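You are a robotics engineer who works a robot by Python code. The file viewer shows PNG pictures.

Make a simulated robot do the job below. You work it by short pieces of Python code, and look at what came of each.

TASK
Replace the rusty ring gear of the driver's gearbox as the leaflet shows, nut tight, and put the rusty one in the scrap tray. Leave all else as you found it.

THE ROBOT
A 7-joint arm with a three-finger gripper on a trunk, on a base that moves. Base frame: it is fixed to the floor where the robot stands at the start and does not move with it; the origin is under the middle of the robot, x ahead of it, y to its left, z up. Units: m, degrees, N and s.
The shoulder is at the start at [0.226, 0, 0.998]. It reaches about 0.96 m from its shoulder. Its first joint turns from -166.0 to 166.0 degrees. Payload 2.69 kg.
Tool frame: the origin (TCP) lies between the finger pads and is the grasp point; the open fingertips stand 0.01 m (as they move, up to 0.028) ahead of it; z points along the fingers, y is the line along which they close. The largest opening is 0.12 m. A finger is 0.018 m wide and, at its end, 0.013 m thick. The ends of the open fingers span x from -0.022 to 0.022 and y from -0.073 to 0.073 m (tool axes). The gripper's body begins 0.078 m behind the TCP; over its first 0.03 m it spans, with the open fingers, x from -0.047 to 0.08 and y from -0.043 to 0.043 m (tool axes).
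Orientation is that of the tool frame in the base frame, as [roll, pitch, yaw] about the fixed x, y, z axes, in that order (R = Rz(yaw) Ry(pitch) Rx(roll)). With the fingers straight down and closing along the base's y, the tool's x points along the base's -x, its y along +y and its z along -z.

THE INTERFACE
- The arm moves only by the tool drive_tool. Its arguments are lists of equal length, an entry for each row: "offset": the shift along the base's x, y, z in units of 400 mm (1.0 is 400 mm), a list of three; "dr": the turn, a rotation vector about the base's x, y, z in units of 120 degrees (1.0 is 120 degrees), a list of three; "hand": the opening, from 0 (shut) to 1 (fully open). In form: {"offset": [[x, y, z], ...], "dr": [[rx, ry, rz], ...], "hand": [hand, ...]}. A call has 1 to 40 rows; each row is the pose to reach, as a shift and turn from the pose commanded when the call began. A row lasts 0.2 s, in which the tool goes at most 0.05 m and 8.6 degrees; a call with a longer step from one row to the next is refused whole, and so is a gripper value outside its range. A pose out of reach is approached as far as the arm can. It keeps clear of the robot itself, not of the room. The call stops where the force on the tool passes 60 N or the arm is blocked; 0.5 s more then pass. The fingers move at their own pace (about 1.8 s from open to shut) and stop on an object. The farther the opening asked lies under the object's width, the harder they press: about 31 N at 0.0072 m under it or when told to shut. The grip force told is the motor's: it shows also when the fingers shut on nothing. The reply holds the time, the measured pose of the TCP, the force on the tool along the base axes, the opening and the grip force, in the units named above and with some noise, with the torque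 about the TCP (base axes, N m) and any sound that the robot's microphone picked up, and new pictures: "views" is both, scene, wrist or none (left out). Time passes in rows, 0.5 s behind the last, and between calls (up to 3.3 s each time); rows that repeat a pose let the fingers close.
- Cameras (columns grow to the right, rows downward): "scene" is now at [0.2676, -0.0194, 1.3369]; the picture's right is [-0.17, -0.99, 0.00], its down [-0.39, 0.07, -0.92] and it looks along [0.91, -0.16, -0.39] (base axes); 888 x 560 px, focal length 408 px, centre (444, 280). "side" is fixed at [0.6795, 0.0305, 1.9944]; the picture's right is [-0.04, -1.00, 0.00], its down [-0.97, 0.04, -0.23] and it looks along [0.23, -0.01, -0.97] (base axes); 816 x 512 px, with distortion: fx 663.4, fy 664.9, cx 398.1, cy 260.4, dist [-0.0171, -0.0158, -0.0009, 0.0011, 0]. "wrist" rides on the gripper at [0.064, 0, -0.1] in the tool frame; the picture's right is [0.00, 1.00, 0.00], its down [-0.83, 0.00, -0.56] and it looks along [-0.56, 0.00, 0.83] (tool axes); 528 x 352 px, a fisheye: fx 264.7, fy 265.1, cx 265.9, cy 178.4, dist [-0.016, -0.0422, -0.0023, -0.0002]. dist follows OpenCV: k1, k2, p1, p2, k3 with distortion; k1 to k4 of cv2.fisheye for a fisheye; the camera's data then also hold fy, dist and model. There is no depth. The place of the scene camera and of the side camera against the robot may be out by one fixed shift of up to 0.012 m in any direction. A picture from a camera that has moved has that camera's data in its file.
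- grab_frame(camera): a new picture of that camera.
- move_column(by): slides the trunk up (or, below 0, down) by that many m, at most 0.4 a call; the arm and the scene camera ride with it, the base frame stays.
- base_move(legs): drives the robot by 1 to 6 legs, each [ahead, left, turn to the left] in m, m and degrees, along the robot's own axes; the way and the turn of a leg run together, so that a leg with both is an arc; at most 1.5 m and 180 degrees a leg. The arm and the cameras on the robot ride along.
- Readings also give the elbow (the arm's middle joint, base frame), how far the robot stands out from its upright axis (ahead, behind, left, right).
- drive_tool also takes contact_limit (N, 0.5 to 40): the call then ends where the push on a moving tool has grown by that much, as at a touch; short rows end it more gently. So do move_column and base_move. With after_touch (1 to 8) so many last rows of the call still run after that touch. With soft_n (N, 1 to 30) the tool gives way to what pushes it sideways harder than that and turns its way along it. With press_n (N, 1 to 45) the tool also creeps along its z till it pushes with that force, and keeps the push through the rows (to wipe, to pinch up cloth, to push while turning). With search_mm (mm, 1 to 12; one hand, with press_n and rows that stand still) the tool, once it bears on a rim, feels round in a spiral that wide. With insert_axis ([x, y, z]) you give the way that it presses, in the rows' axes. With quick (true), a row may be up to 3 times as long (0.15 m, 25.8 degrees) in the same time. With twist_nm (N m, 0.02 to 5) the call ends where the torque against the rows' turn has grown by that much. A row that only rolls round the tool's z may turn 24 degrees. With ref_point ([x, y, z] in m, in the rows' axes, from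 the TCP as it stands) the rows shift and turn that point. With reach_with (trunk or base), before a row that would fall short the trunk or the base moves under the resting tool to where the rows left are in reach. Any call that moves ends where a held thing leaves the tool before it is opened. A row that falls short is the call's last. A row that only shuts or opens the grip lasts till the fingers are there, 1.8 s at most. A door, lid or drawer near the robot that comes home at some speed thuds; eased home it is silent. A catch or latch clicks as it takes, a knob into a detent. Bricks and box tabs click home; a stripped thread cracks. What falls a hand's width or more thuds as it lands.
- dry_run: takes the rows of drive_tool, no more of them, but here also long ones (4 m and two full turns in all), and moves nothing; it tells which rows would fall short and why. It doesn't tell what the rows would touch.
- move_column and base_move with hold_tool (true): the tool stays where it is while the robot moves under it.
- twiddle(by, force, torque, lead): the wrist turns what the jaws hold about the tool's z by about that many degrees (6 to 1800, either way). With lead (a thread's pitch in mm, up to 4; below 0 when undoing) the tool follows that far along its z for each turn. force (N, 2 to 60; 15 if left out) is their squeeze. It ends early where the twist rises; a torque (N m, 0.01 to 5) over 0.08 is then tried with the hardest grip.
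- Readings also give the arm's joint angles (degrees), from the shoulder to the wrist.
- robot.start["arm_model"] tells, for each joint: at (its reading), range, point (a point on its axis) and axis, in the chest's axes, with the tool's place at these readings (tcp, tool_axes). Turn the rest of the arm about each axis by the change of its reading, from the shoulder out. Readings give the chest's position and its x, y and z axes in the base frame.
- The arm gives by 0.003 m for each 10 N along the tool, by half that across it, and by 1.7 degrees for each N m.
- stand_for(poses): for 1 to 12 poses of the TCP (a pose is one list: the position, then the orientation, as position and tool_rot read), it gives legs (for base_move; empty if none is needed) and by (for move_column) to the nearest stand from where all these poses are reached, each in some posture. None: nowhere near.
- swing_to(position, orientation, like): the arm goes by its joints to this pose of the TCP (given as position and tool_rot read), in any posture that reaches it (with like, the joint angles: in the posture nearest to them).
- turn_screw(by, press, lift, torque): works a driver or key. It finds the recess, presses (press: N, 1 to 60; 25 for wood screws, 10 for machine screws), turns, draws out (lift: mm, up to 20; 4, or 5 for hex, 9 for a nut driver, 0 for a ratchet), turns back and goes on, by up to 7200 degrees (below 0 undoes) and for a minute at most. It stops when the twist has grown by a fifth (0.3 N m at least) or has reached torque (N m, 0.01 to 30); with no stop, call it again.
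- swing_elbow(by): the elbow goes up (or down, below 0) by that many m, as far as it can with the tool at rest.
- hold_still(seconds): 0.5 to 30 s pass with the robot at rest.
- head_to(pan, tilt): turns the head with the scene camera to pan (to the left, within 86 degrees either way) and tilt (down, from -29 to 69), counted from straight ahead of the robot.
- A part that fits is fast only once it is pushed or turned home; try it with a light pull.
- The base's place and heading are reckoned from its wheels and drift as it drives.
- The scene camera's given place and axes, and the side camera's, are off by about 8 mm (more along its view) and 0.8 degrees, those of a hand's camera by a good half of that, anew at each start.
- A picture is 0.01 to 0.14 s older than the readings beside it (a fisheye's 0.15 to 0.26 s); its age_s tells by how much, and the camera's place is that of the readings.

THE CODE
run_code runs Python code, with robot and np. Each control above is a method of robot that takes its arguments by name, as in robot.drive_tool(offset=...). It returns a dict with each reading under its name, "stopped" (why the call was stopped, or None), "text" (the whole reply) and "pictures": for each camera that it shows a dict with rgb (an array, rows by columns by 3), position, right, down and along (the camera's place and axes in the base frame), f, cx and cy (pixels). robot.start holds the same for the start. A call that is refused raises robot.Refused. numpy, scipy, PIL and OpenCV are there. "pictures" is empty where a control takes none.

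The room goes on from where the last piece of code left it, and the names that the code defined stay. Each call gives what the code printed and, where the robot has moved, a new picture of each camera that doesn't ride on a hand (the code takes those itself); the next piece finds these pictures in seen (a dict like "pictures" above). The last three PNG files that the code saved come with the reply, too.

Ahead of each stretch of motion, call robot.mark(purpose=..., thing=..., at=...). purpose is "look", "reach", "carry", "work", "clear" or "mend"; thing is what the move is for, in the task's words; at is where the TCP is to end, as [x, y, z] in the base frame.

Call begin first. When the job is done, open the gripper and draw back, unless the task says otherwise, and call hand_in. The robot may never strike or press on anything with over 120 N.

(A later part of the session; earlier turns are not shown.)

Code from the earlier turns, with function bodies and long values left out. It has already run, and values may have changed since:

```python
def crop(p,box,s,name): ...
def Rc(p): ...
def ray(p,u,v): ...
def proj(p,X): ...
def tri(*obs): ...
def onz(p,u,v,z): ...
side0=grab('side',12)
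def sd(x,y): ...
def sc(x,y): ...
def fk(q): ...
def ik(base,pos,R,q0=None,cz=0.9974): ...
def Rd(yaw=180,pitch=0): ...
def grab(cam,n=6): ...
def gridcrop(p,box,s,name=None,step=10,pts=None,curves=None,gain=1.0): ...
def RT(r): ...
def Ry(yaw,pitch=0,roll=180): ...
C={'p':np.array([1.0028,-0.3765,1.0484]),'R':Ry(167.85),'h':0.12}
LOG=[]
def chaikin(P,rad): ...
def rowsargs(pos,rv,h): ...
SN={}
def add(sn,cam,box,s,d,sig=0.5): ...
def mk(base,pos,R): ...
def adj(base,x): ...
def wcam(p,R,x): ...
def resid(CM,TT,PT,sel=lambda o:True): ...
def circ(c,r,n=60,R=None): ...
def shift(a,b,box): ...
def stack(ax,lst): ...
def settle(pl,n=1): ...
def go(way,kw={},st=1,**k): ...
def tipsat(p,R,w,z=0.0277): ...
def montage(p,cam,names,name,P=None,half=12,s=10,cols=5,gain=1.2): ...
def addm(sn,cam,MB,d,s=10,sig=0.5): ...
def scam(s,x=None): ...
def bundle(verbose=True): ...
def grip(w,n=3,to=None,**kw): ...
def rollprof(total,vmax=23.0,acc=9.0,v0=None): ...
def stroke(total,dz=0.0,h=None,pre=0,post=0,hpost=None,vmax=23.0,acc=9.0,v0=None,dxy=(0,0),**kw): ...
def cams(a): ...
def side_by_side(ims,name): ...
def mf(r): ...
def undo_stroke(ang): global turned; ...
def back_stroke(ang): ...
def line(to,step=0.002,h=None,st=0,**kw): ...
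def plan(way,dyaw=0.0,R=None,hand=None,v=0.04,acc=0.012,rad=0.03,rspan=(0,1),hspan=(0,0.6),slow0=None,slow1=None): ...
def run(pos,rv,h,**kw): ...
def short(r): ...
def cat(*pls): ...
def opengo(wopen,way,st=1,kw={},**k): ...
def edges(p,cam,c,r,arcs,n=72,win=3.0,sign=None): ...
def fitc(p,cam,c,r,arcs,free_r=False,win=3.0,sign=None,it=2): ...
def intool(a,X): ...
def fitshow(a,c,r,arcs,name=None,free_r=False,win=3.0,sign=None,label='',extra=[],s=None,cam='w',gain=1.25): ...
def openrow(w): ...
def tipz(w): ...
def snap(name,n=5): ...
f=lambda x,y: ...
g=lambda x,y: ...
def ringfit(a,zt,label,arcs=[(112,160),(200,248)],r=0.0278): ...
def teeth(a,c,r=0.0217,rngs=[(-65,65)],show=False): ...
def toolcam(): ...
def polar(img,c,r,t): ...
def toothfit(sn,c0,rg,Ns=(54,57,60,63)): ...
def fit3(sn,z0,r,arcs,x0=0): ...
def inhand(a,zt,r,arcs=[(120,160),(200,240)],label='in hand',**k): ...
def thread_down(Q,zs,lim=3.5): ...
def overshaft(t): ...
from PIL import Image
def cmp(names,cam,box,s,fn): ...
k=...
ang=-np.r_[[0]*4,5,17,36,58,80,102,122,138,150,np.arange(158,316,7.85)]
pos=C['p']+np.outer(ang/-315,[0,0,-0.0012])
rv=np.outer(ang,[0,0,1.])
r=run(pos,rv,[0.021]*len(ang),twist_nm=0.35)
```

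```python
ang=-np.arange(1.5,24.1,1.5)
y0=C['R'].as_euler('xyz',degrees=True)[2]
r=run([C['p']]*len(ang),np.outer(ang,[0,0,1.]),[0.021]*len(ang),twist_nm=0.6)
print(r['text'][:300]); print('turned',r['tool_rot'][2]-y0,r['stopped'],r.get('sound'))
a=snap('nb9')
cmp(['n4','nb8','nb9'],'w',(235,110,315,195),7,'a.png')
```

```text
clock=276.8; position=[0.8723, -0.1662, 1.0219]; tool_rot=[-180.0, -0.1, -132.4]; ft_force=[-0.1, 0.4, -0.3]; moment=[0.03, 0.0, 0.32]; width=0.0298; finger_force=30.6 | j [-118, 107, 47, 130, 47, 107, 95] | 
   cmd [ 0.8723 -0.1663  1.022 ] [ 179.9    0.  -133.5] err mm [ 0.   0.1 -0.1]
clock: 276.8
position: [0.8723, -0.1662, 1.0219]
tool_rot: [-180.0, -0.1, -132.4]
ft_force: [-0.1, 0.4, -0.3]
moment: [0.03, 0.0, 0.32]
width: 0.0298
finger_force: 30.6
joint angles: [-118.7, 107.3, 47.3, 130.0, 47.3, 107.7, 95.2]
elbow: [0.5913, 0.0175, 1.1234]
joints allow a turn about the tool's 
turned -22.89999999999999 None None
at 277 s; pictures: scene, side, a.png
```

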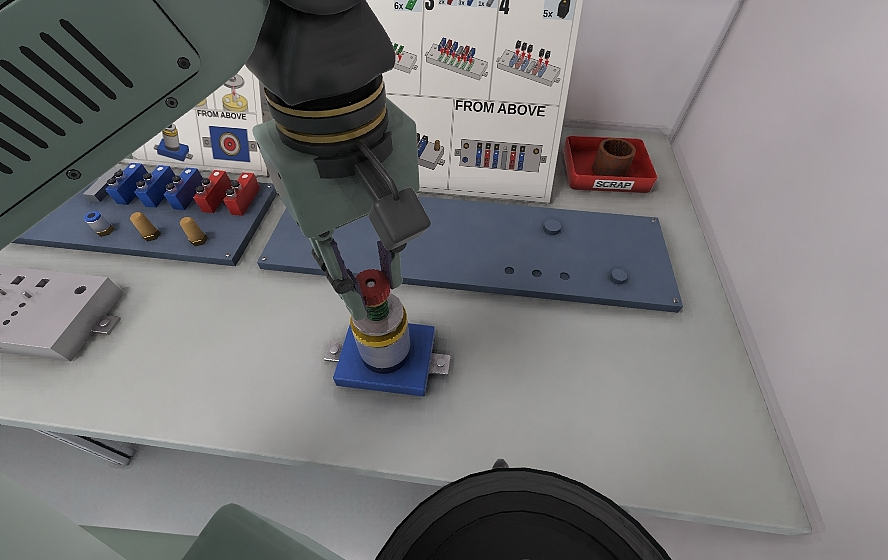

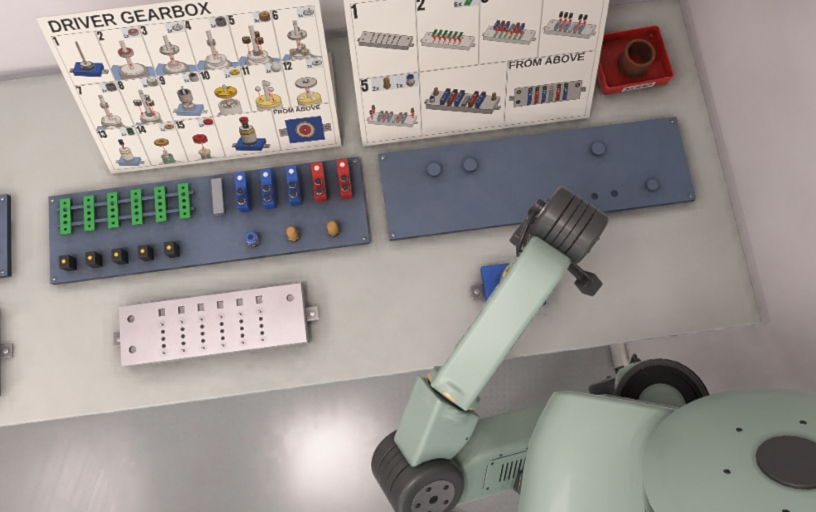

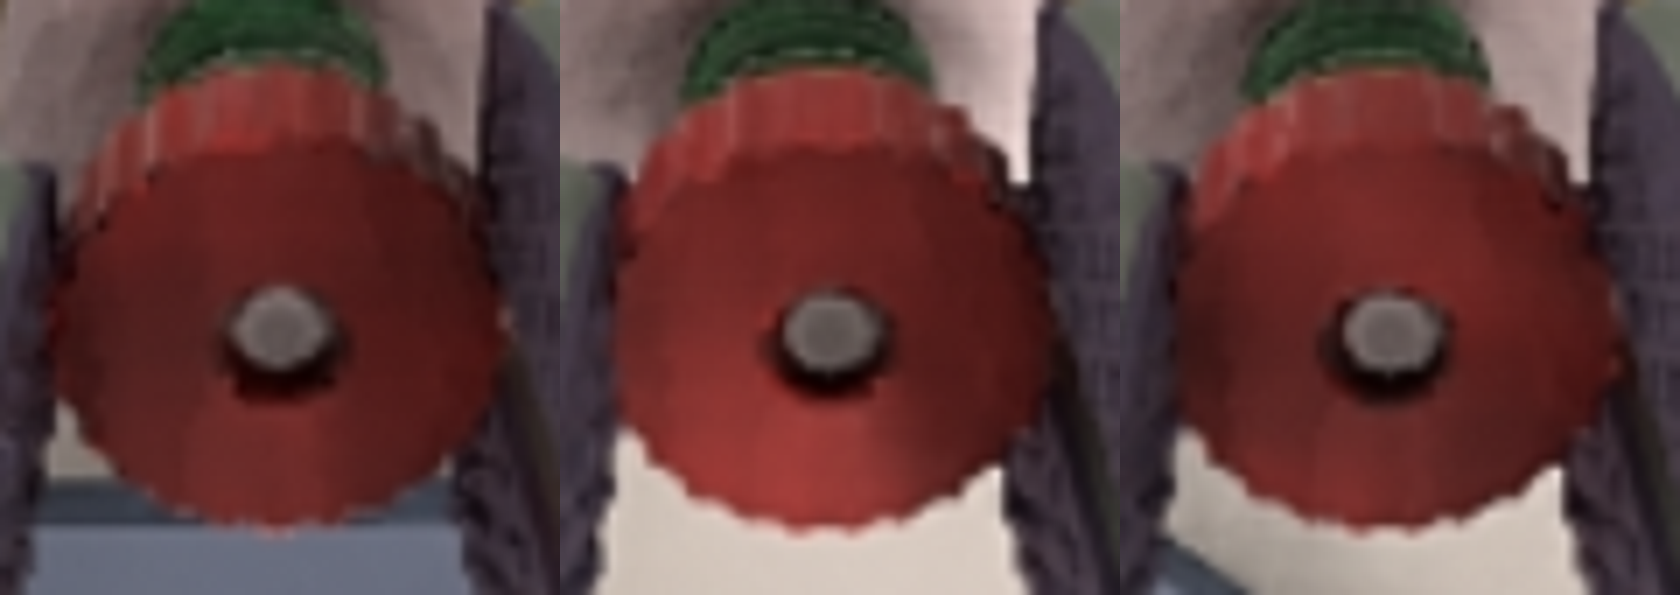

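```python
from scipy.ndimage import map_coordinates
def knurl(k,zt=0.0182):
    a=SN[k]; w,s=cams(a)
    c,rr,im=fitshow(a,a['p']+a['R'].apply([0,0.0,zt]),0.0158,[(0,360)],None,label=k)
    yaw=a['R'].as_euler('xyz',degrees=True)[2]
    th=np.arange(180-62,180+62,0.5)   # far side, relative to tool x
    rs=np.arange(0.0145,0.0172,0.0001)
    img=a['w']['rgb'].astype(float); red=img[...,1]
    P=np.array([[[c[0]+r*np.cos(np.radians(t+yaw)),c[1]+r*np.sin(np.radians(t+yaw)),c[2]] for t in th] for r in rs])
    uv=proj(w,P.reshape(-1,3)); v=map_coordinates(red,[uv[:,1],uv[:,0]],order=3).reshape(len(rs),len(th))
    v=(v-v[0])/(v[-1]-v[0]+1e-6); prof=1-np.clip(v,-0.2,1.2).mean(0)
    m=np.abs(th-180)<45; pr=prof[m]-np.polyval(np.polyfit(th[m],prof[m],3),th[m])
    Ns=np.arange(16,41); F=np.array([np.sum(pr*np.hanning(m.sum())*np.exp(-1j*N*np.radians(th[m]-180))) for N in Ns])
    print('   yaw',round(a['r']['tool_rot'][2],1),'best N',Ns[np.argmax(abs(F))],'amp',abs(F).max().round(2),{int(N):round(float(-np.degrees(np.angle(F[N-16]))/N),1) for N in (24,28,30,32)})
    return th,prof,v
import matplotlib; matplotlib.use('Agg'); import matplotlib.pyplot as plt
fig,ax=plt.subplots(4,1,figsize=(12,8))
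for i,k in enumerate(['n4','u3','nb8','nb9']):
    th,prof,v=knurl(k); ax[i].imshow(v,extent=[th[0],th[-1],17.2,14.5],aspect='auto',vmin=0,vmax=1); ax[i].set_title(k)
plt.tight_layout(); plt.savefig('a.png')
cmp(['nb8','nb9'],'w',(200,60,345,215),6,'b.png')
```

```text
Traceback (most recent call last):
  File "code84", line 16, in <module>
    import matplotlib; matplotlib.use('Agg'); import matplotlib.pyplot as plt
    ^^^^^^^^^^^^^^^^^
ModuleNotFoundError: No module named 'matplotlib'
at 277 s; pictures: none, as the robot has not moved
```

```python
ims=[]
for i,k in enumerate(['n4','u3','nb8','nb9']):
    th,prof,v=knurl(k); ims.append(np.clip(v,0,1)); ims.append(np.full((3,len(th)),0.5))
Image.fromarray((np.vstack(ims)*255).astype('uint8')).resize((1240,600),Image.BICUBIC).save('a.png')
cmp(['nb8','nb9'],'w',(200,60,345,215),6,'b.png')
cmp(['nb8','nb9'],'s',(335,255,425,385),7,'c.png')
```

```text
n4 centre [ 0.8729 -0.1643  1.0033] r 15.8 res 0.34 in tool [-0.31  0.69 18.2 ]
   yaw -174.3 best N 21 amp 3.57 {24: -0.1, 28: 3.5, 30: 3.0, 32: 1.5}
u3 centre [ 0.8732 -0.1658  1.0096] r 15.8 res 0.28 in tool [-0.93 -0.   18.2 ]
   yaw 121.4 best N 24 amp 4.97 {24: -7.4, 28: 6.2, 30: 5.5, 32: 4.7}
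nb8 centre [ 0.8722 -0.1656  1.0038] r 15.8 res 0.3 in tool [-0.59  0.27 18.2 ]
   yaw -109.5 best N 24 amp 4.24 {24: 6.3, 28: 5.5, 30: 5.4, 32: -4.3}
nb9 centre [ 0.8725 -0.1657  1.0038] r 15.8 res 0.27 in tool [-0.56  0.27 18.2 ]
   yaw -132.4 best N 24 amp 4.25 {24: 6.7, 28: 5.9, 30: 5.8, 32: -5.0}
at 277 s; pictures: a.png, b.png, c.png
```

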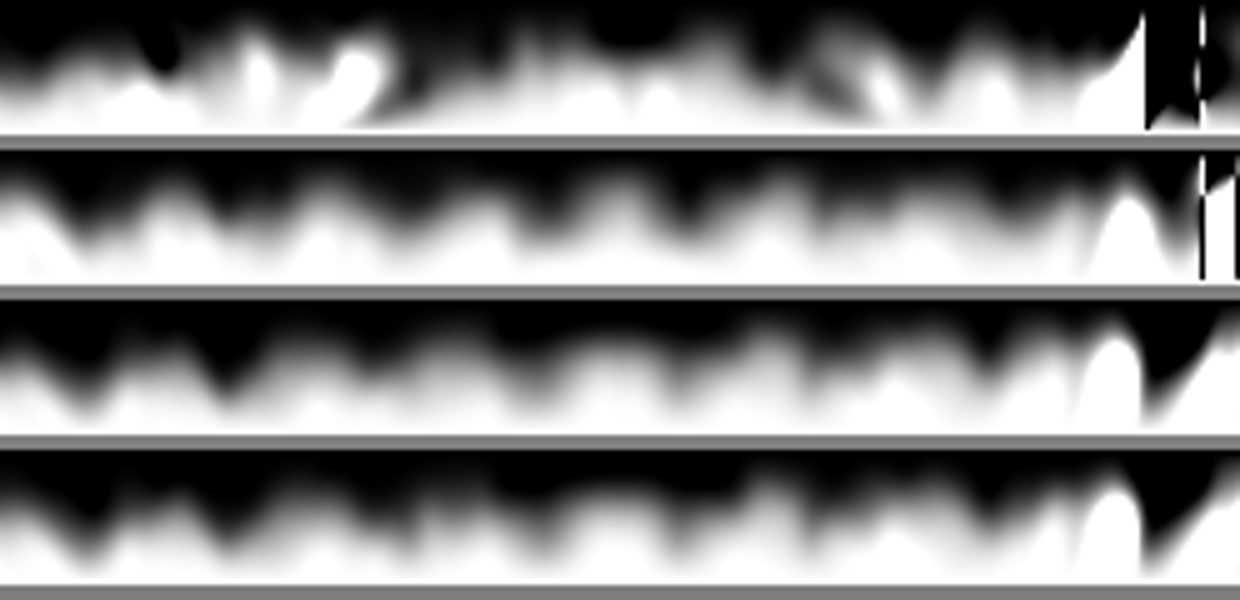

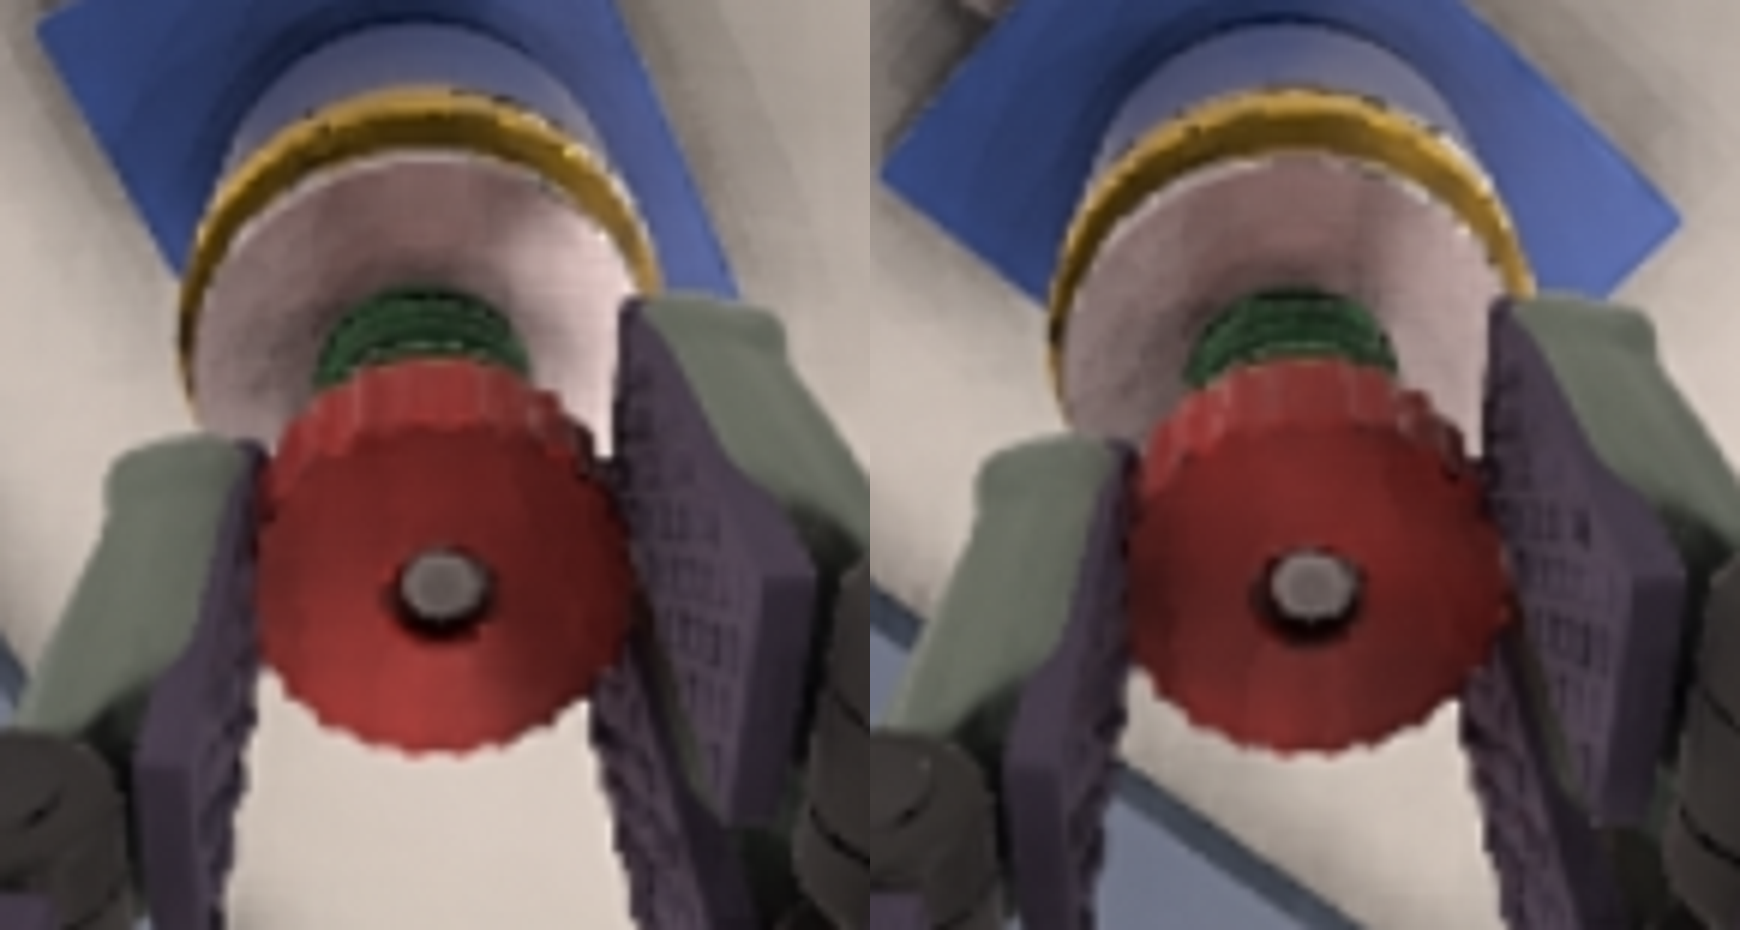

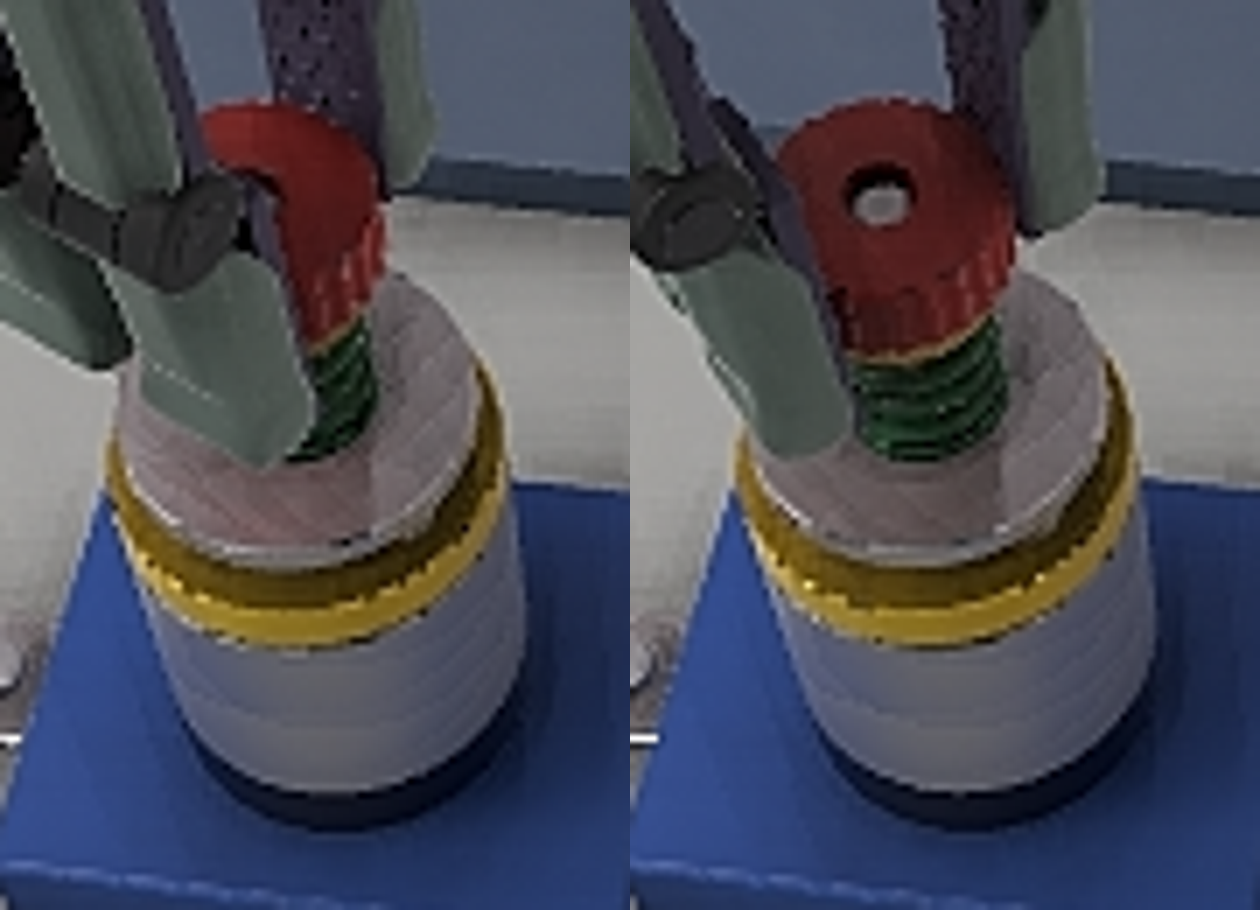

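```python
ang=-np.r_[np.arange(2,10.1,2),10,10]
y0=C['r']['tool_rot'][2]
r=run([C['p']]*len(ang),np.outer(ang,[0,0,1.]),[0.021]*len(ang),twist_nm=0.25)
print(r['text'][:300]); print('turned',r['tool_rot'][2]-y0,r['stopped'],r.get('sound'))
a=snap('nb10')
th,prof,v=knurl('nb10')
cmp(['n4','nb9','nb10'],'w',(235,110,315,195),7,'a.png')
```

```text
clock=279.1; position=[0.8723, -0.1662, 1.0218]; tool_rot=[-179.9, -0.2, -143.0]; ft_force=[0.4, -3.6, 0.2]; mean force=[0.86, -3.28, -0.03]; moment=[-0.04, 0.04, 0.16]; width=0.0298; finger_force=30.0 | j [-117, 106, 46, 130, 47, 108, 104] | 
   cmd [ 0.8723 -0.1663  1.022 ] [ 179.9    0.  -143.5] err mm [ 0.   0.1 -0.2]
clock: 279.1
position: [0.8723, -0.1662, 1.0218]
tool_rot: [-179.9, -0.2, -143.0]
ft_force: [0.4, -3.6, 0.2]
mean force: [0.86, -3.28, -0.03]
moment: [-0.04, 0.04, 0.16]
width: 0.0298
finger_force: 30.0
joint angles: [-117.6, 106.0, 46.9, 130.0, 47.7, 108.9, 104.7]
elbow: [0.5947, 0.0238, 1.1178]
jo
turned -10.599999999999994 None None
nb10 centre [ 0.8725 -0.1658  1.0038] r 15.8 res 0.28 in tool [-0.46  0.26 18.2 ]
   yaw -143.0 best N 24 amp 4.54 {24: 6.7, 28: 6.0, 30: 5.7, 32: -5.5}
at 279 s; pictures: scene, side, a.png
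```

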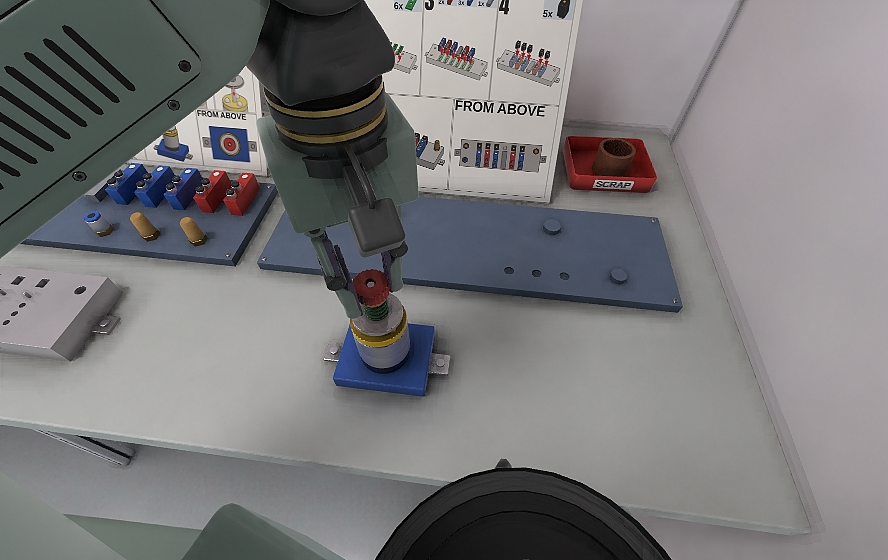

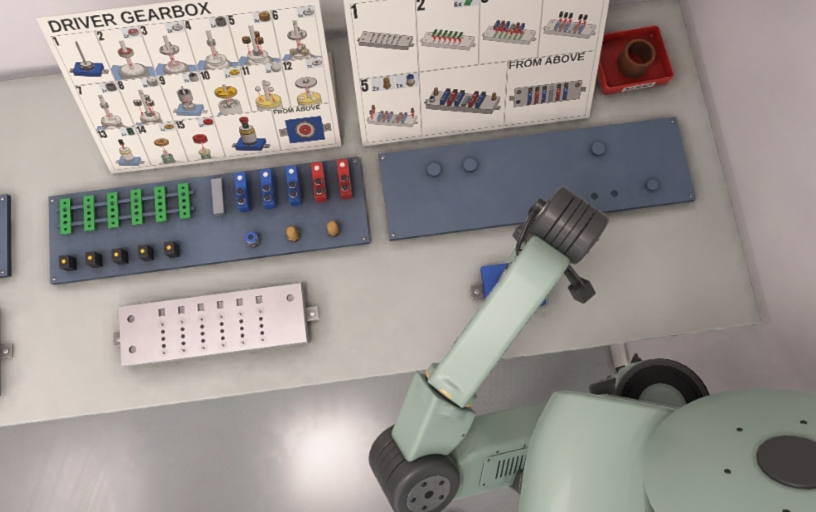

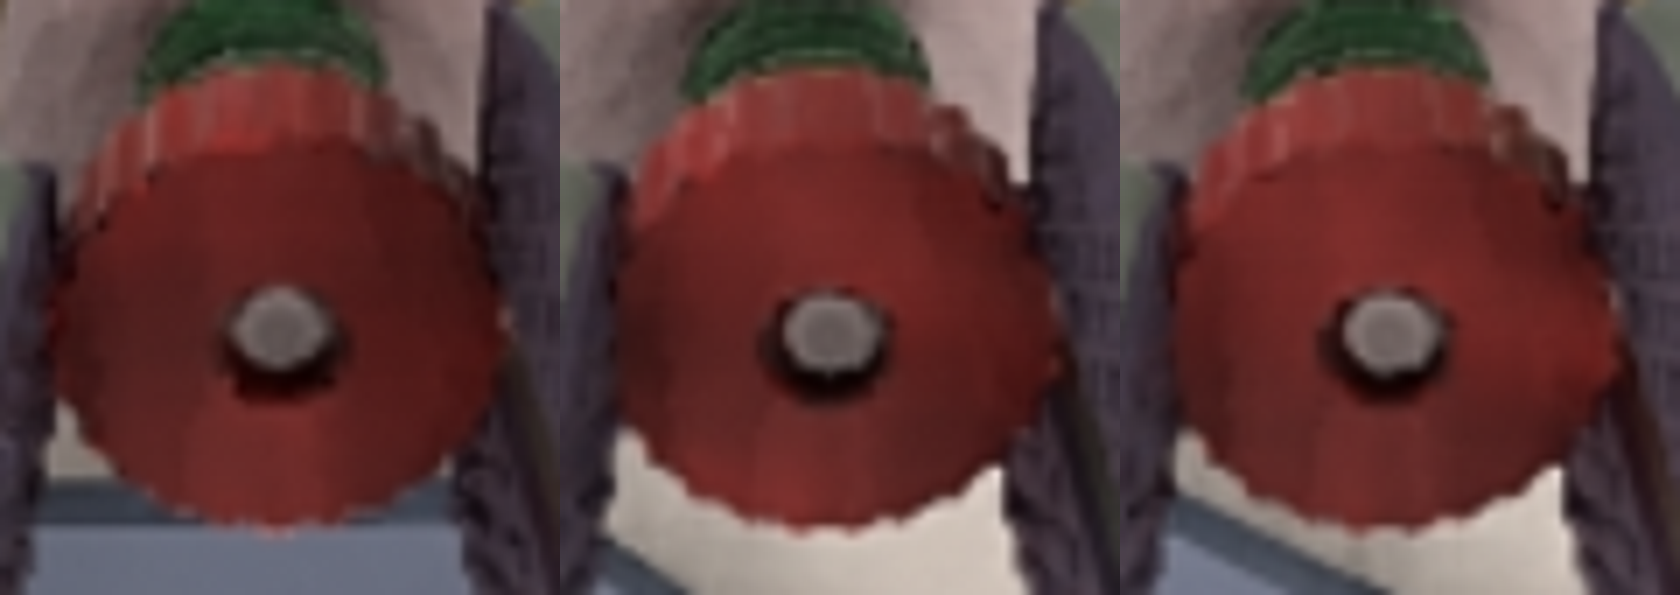

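```python
keys=set()
for c,r in LOG: keys|=set(r.keys())
print(keys)
for i,(c,r) in enumerate(LOG):
    extra=[l for l in r['text'].split('\n') if not any(l.startswith(k) for k in ['clock','position','tool_rot','ft_force','mean force','moment','width','finger_force','joint','elbow','trunk','robot x','stands','chest','head'])]
    if extra and i>=60: print(i,extra)
    elif extra and any(w in ' '.join(extra).lower() for w in ['sound','click','crack','thud','heard']): print(i,extra)
p=grab('side',8); crop(p,(40,0,350,180),5,'a.png')
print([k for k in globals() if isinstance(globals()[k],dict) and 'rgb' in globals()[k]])
```

```text
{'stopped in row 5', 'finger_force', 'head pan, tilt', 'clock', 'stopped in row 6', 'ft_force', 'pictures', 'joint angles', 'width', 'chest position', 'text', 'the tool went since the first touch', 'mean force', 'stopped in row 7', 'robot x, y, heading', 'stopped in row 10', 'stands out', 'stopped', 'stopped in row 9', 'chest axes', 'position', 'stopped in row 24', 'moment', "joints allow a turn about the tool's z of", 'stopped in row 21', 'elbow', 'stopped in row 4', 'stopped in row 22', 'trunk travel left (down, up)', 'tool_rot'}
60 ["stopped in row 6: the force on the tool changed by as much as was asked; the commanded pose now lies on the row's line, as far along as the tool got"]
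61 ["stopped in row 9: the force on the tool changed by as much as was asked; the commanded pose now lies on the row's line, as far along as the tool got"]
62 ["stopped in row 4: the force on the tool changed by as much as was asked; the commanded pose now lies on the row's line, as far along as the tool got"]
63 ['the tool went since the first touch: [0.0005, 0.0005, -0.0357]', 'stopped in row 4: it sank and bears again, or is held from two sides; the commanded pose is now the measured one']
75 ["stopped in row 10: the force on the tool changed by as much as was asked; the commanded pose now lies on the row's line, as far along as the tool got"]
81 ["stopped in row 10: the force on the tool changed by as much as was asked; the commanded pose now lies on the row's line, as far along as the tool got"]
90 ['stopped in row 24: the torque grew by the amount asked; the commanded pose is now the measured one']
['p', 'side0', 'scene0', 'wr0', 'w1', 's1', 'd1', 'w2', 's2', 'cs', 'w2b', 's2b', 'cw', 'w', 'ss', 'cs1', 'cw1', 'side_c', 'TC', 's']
at 279 s; pictures: a.png
```

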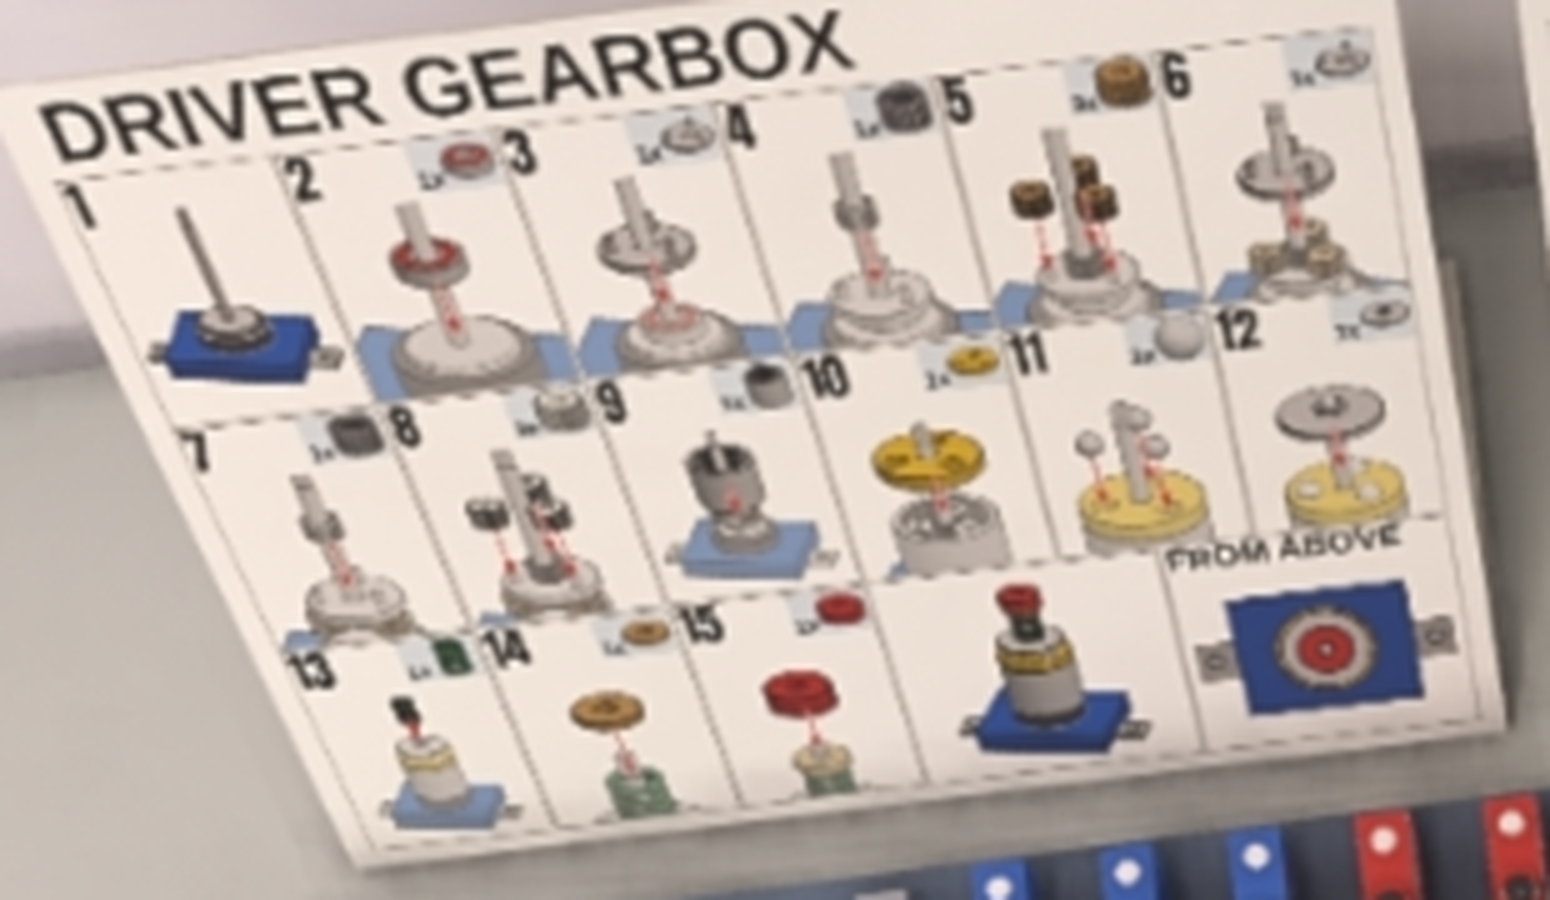

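```python
ang=-np.arange(2.5,40.1,2.5)
y0=C['r']['tool_rot'][2]
r=run([C['p']]*len(ang),np.outer(ang,[0,0,1.]),[0.021]*len(ang),twist_nm=0.5)
print(r['text']); print('turned',(r['tool_rot'][2]-y0+180)%360-180)
a=snap('nb11')
th,prof,v=knurl('nb11')
cmp(['n4','nb10','nb11'],'w',(235,110,315,195),7,'a.png')
```

```text
RESYNCED to readings
clock=283.5; position=[0.8723, -0.1663, 1.0218]; tool_rot=[-180.0, 0.0, -164.4]; ft_force=[0.3, -0.7, -0.5]; moment=[0.01, 0.0, -0.03]; width=0.0301; finger_force=30.7 | j [-118, 107, 47, 129, 47, 108, 126] | stopped in row 10: the torque grew by the amount asked; the commanded pose is now the measured one
   cmd [ 0.8723 -0.1663  1.0218] [-180.     0.  -164.4] err mm [0. 0. 0.]
clock: 283.5
position: [0.8723, -0.1663, 1.0218]
tool_rot: [-180.0, 0.0, -164.4]
ft_force: [0.3, -0.7, -0.5]
moment: [0.01, 0.0, -0.03]
width: 0.0301
finger_force: 30.7
joint angles: [-118.4, 107.1, 47.1, 129.9, 47.4, 108.0, 126.9]
elbow: [0.5904, 0.0167, 1.1236]
joints allow a turn about the tool's z of: [50.0, 0.0]
trunk travel left (down, up): [-0.57, 0.043]
robot x, y, heading: [0.44, -0.2666, -11.9]
stands out: [0.451, 0.306, 0.386, 0.306]
chest position: [0.5637, -0.2919, 0.9931]
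chest axes: [[0.9777, -0.2101, 0.0], [0.2101, 0.9777, 0.0], [0.0, 0.0, 1.0]]
head pan, tilt: [24.9, 52.1]
stopped in row 10: the torque grew by the amount asked; the commanded pose is now the measured one
turned -21.400000000000006
nb11 centre [ 0.8727 -0.166   1.0036] r 15.8 res 0.26 in tool [-0.47  0.16 18.2 ]
   yaw -164.4 best N 22 amp 2.67 {24: -6.3, 28: -1.3, 30: -0.5, 32: -0.3}
at 284 s; pictures: scene, side, a.png
```

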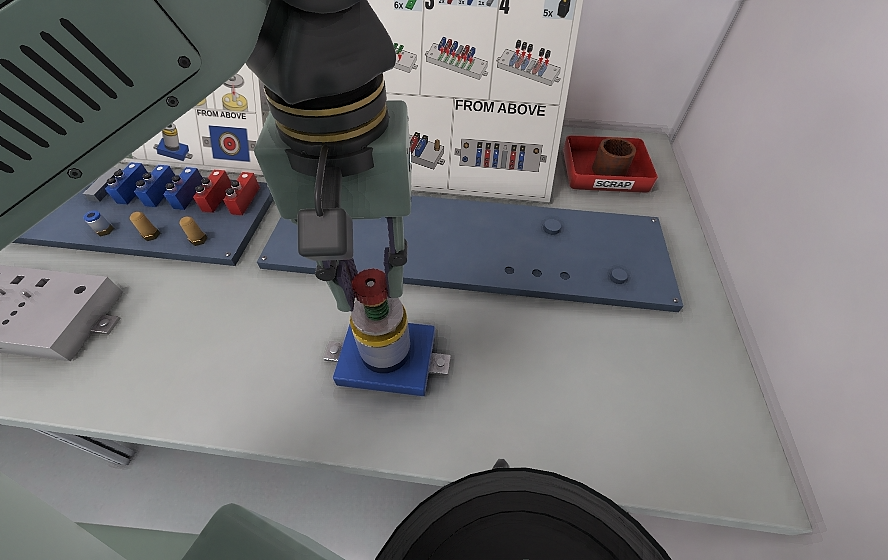

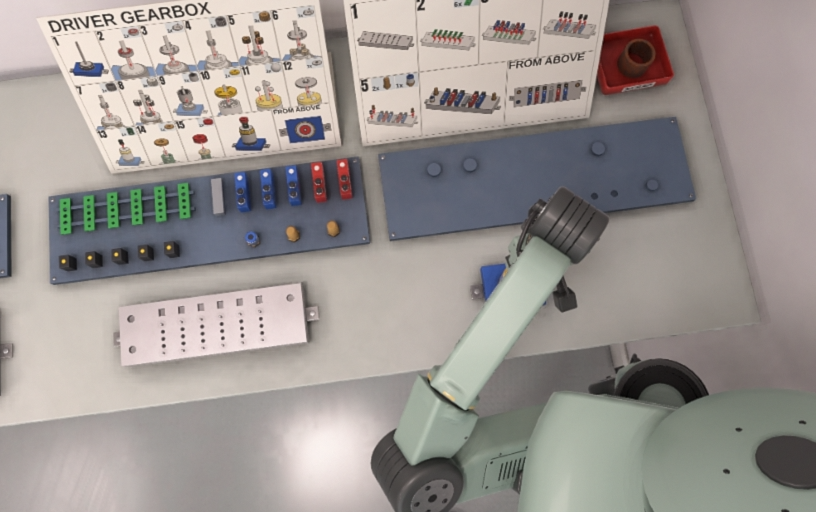

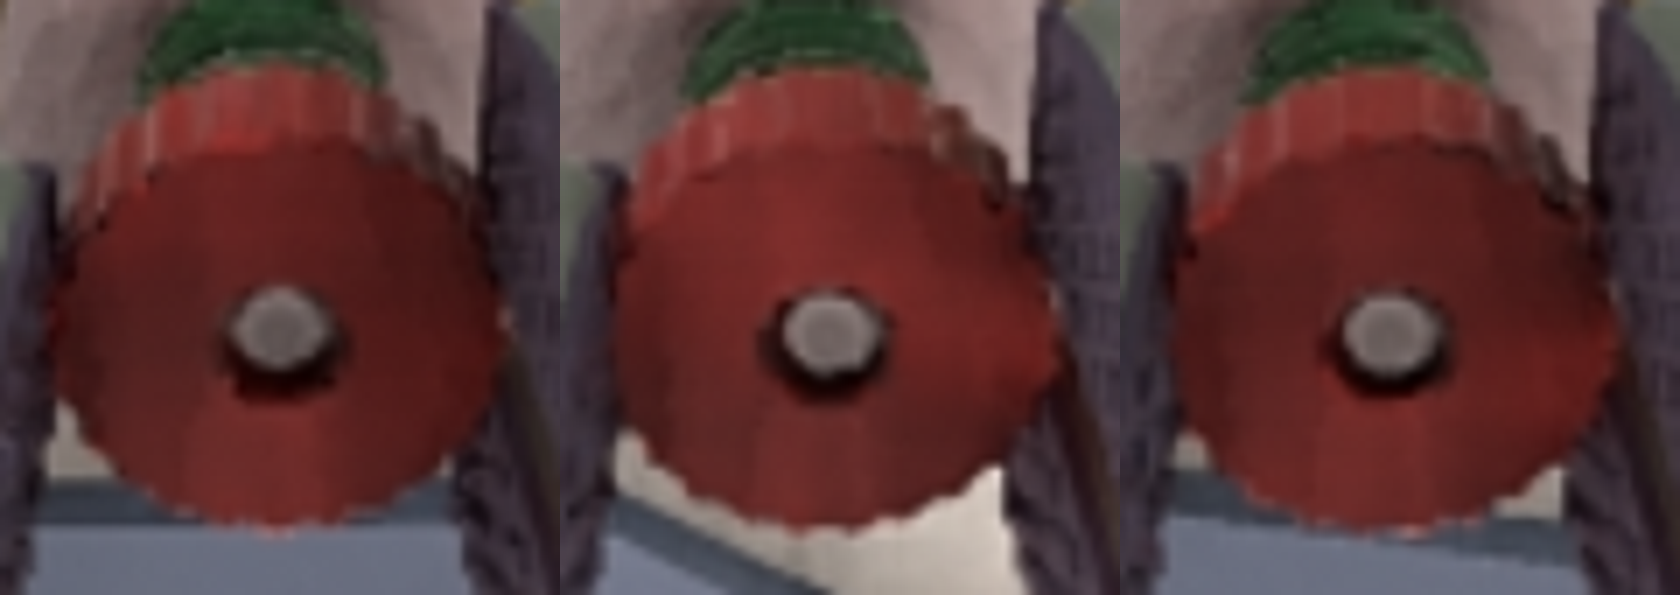

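```python
robot.mark(purpose='clear',thing='nut',at=[0.85,-0.11,1.15])
openrow(0.046)
pl=plan([[0.8723,-0.1663,1.09],[0.85,-0.11,1.15]],hand=0.09,slow0=(0.012,0.01),rad=0.03,hspan=(0.15,1.0))
d=robot.dry_run(**rowsargs(*pl)); print(len(pl[0]),d['text'][:200])
r=run(*settle(pl,1))
a=snap('end',8)
print(r['text'][-200:])
cmp(['n1','end'],'s',(315,255,465,405),6,'a.png')
Image.fromarray(a['w']['rgb']).resize((1056,704),Image.BICUBIC).save('b.png')
p=grab('side',8)
side_by_side([Image.fromarray(side0['rgb']),Image.fromarray(p['rgb'])],'c.png')
```

```text
clock=284.3; position=[0.8723, -0.1663, 1.0218]; tool_rot=[-180.0, 0.0, -164.4]; ft_force=[0.0, -0.9, 0.8]; mean force=[0.22, -0.06, -0.07]; moment=[0.01, 0.0, -0.01]; width=0.046; finger_force=0.1 | j [-118, 107, 47, 130, 47, 108, 126] | 
   cmd [ 0.8723 -0.1663  1.0218] [-180.     0.  -164.4] err mm [0. 0. 0.]
8 would fall short: row 4, 5, 6, 7, 8 (row 4: the arm would meet the robot's body; short by 0.004 m and 0.0 degrees; another posture of the arm reaches the last pose; with reach_with the robot looks for
clock=285.6; position=[0.872, -0.1594, 1.0804]; tool_rot=[-179.9, 0.0, -164.4]; ft_force=[0.7, 0.0, -0.5]; moment=[0.01, 0.02, 0.02]; width=0.0641; finger_force=0.0 | j [-115, 109, 41, 121, 43, 115, 126] | out of reach, approached as far as the arm can: row 4 (row 4: the arm would meet the robot's body; short by 0.004 m and 0.0 degrees)
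   cmd [ 0.85 -0.11  1.15] [-180.     0.  -164.4] err mm [ 22.  -49.4 -69.6]
1.9]
stands out: [0.449, 0.306, 0.386, 0.306]
chest position: [0.5637, -0.2919, 0.9926]
chest axes: [[0.9777, -0.2101, -0.0001], [0.2101, 0.9777, 0.0], [0.0001, 0.0, 1.0]]
head pan, tilt: [24.9, 52.1]
at 286 s; pictures: scene, side, a.png, b.png, c.png
```

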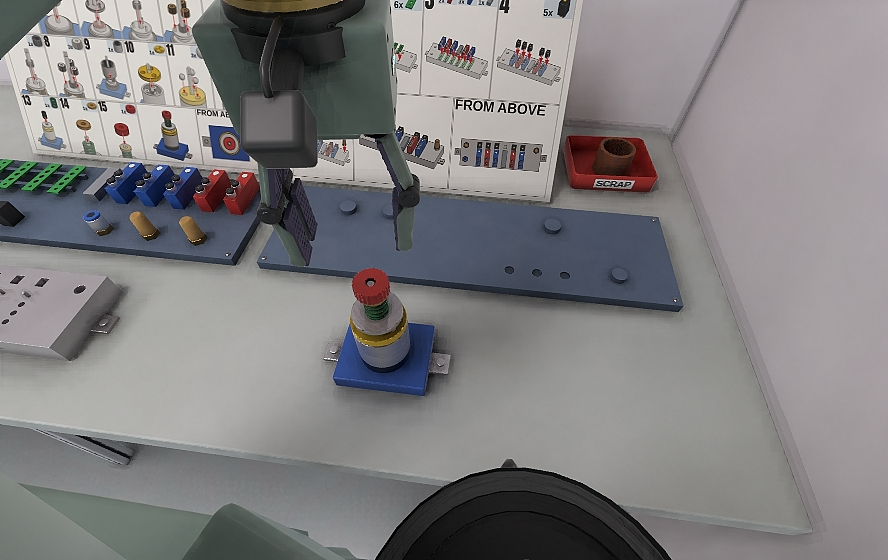

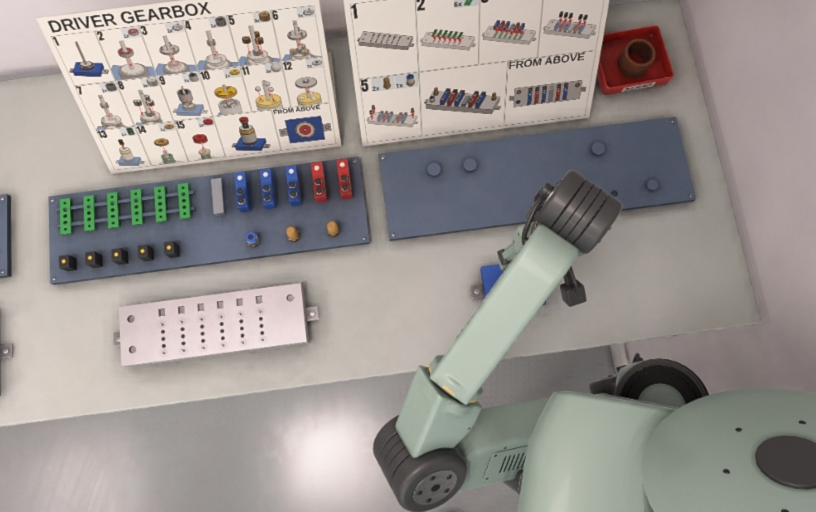

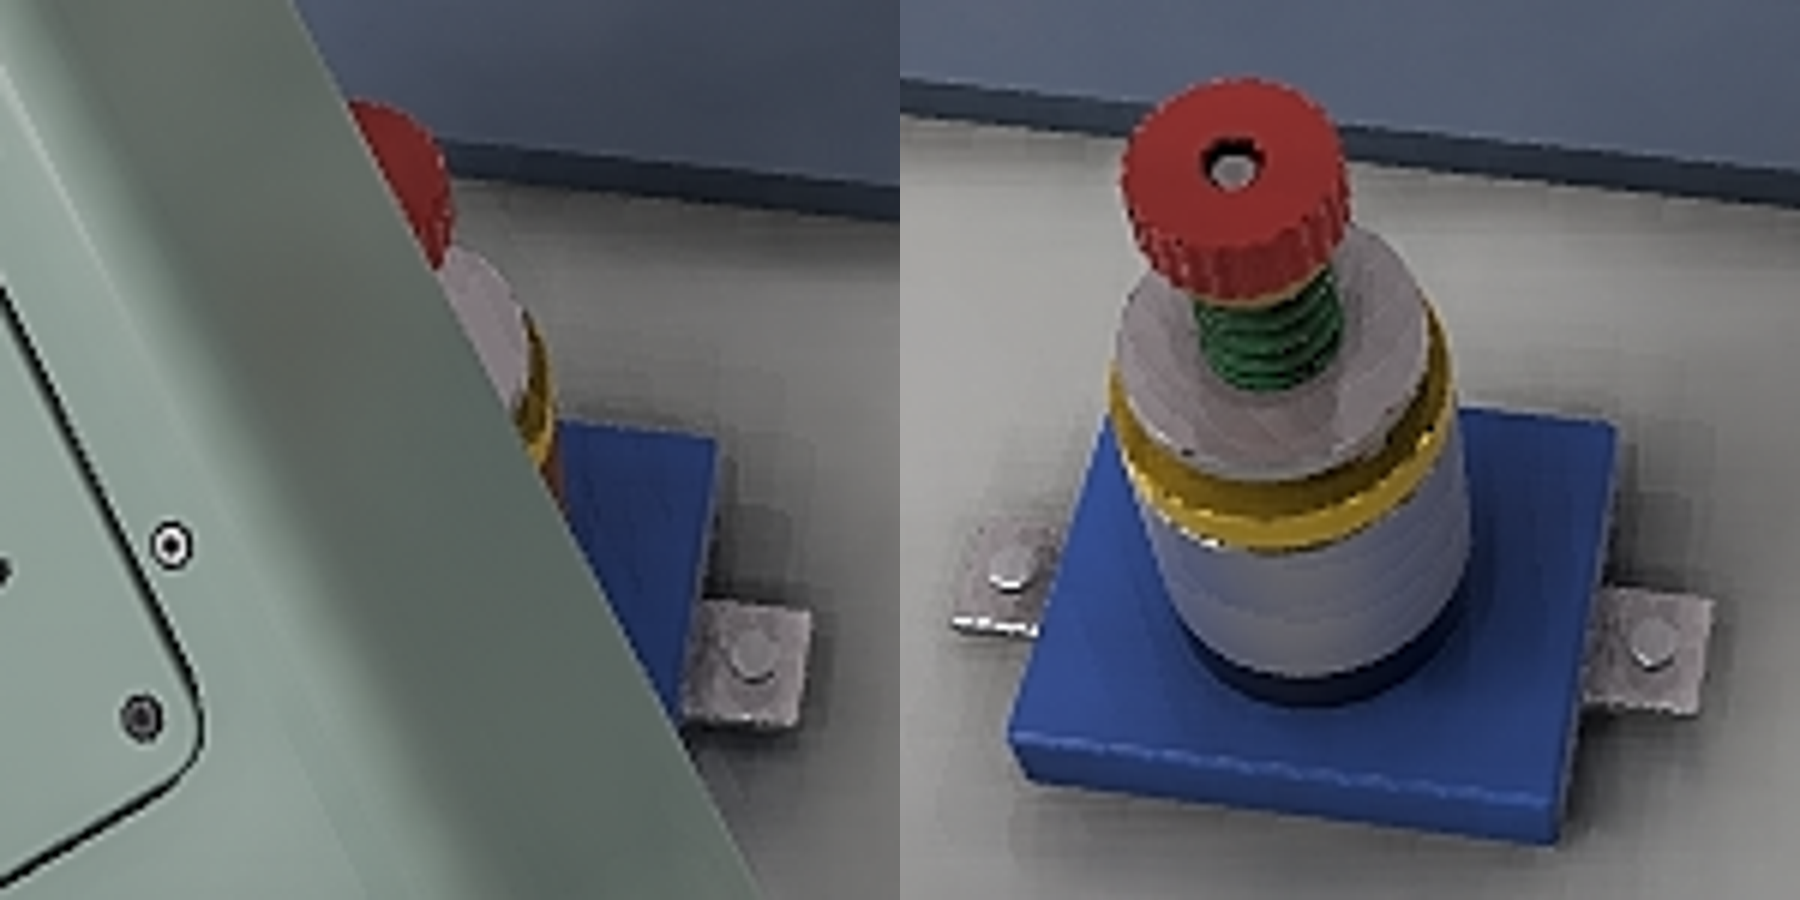

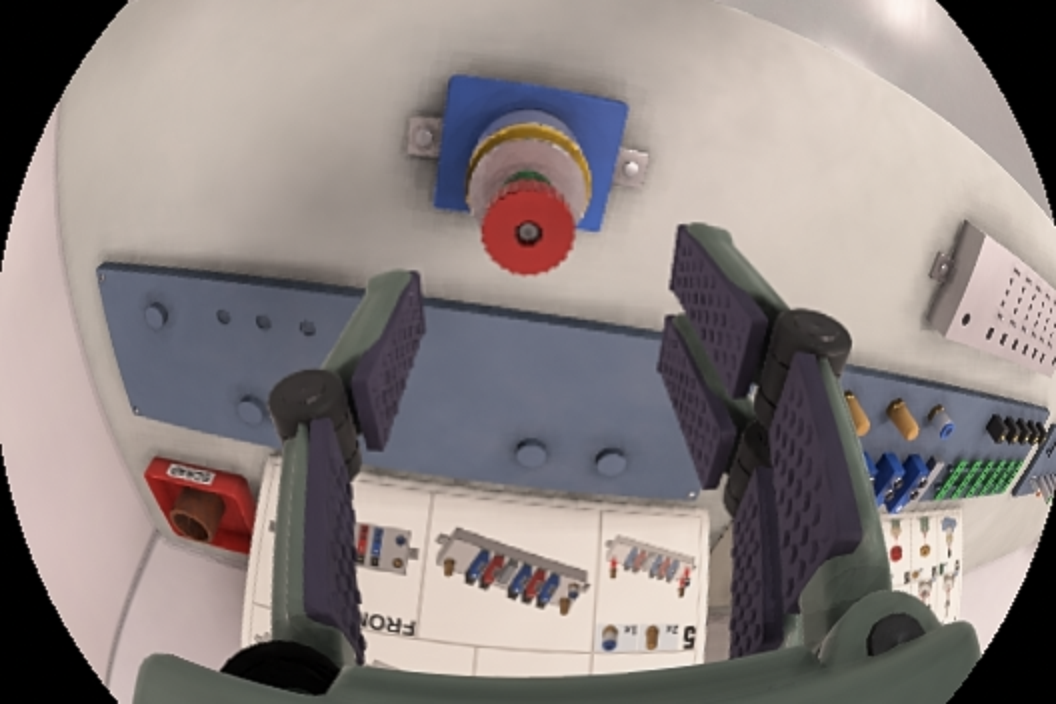

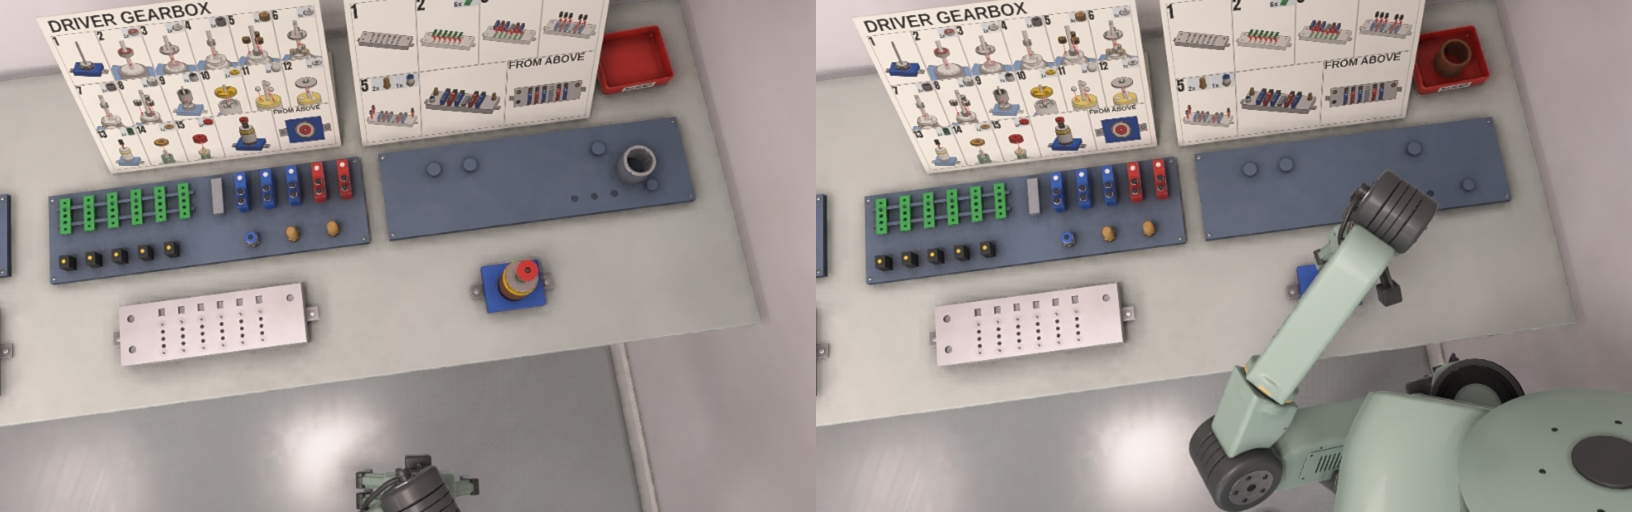

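```python
C['p']=np.array(C['r']['position'],float); C['h']=0.064
for tgt in ([0.92,-0.12,1.15],[0.94,-0.12,1.15],[0.96,-0.13,1.14]):
    pl=plan([tgt],hand=0.10,hspan=(0,1.0))
    d=robot.dry_run(**rowsargs(*pl)); print(tgt,len(pl[0]),d['text'][:120])
    if d['text'].startswith('every row'):
        robot.mark(purpose='clear',thing='gearbox',at=tgt)
        r=run(*settle(pl,1)); break
a=snap('end2',8)
cmp(['end2'],'s',(300,110,700,410),3,'a.png')
```

```text
[0.92, -0.12, 1.15] 6 would fall short: row 1, 2, 3, 4, 5, 6 (row 1: the arm would meet the robot's body; short by 0.005 m and 0.0 degrees; an
[0.94, -0.12, 1.15] 6 would fall short: row 1, 2, 3, 4, 5, 6 (row 1: the arm would meet the robot's body; short by 0.006 m and 0.0 degrees; an
[0.96, -0.13, 1.14] 6 would fall short: row 1, 2, 3, 4, 5, 6 (row 1: the arm would meet the robot's body; short by 0.005 m and 0.0 degrees; an
at 286 s; pictures: scene, side, a.png
```

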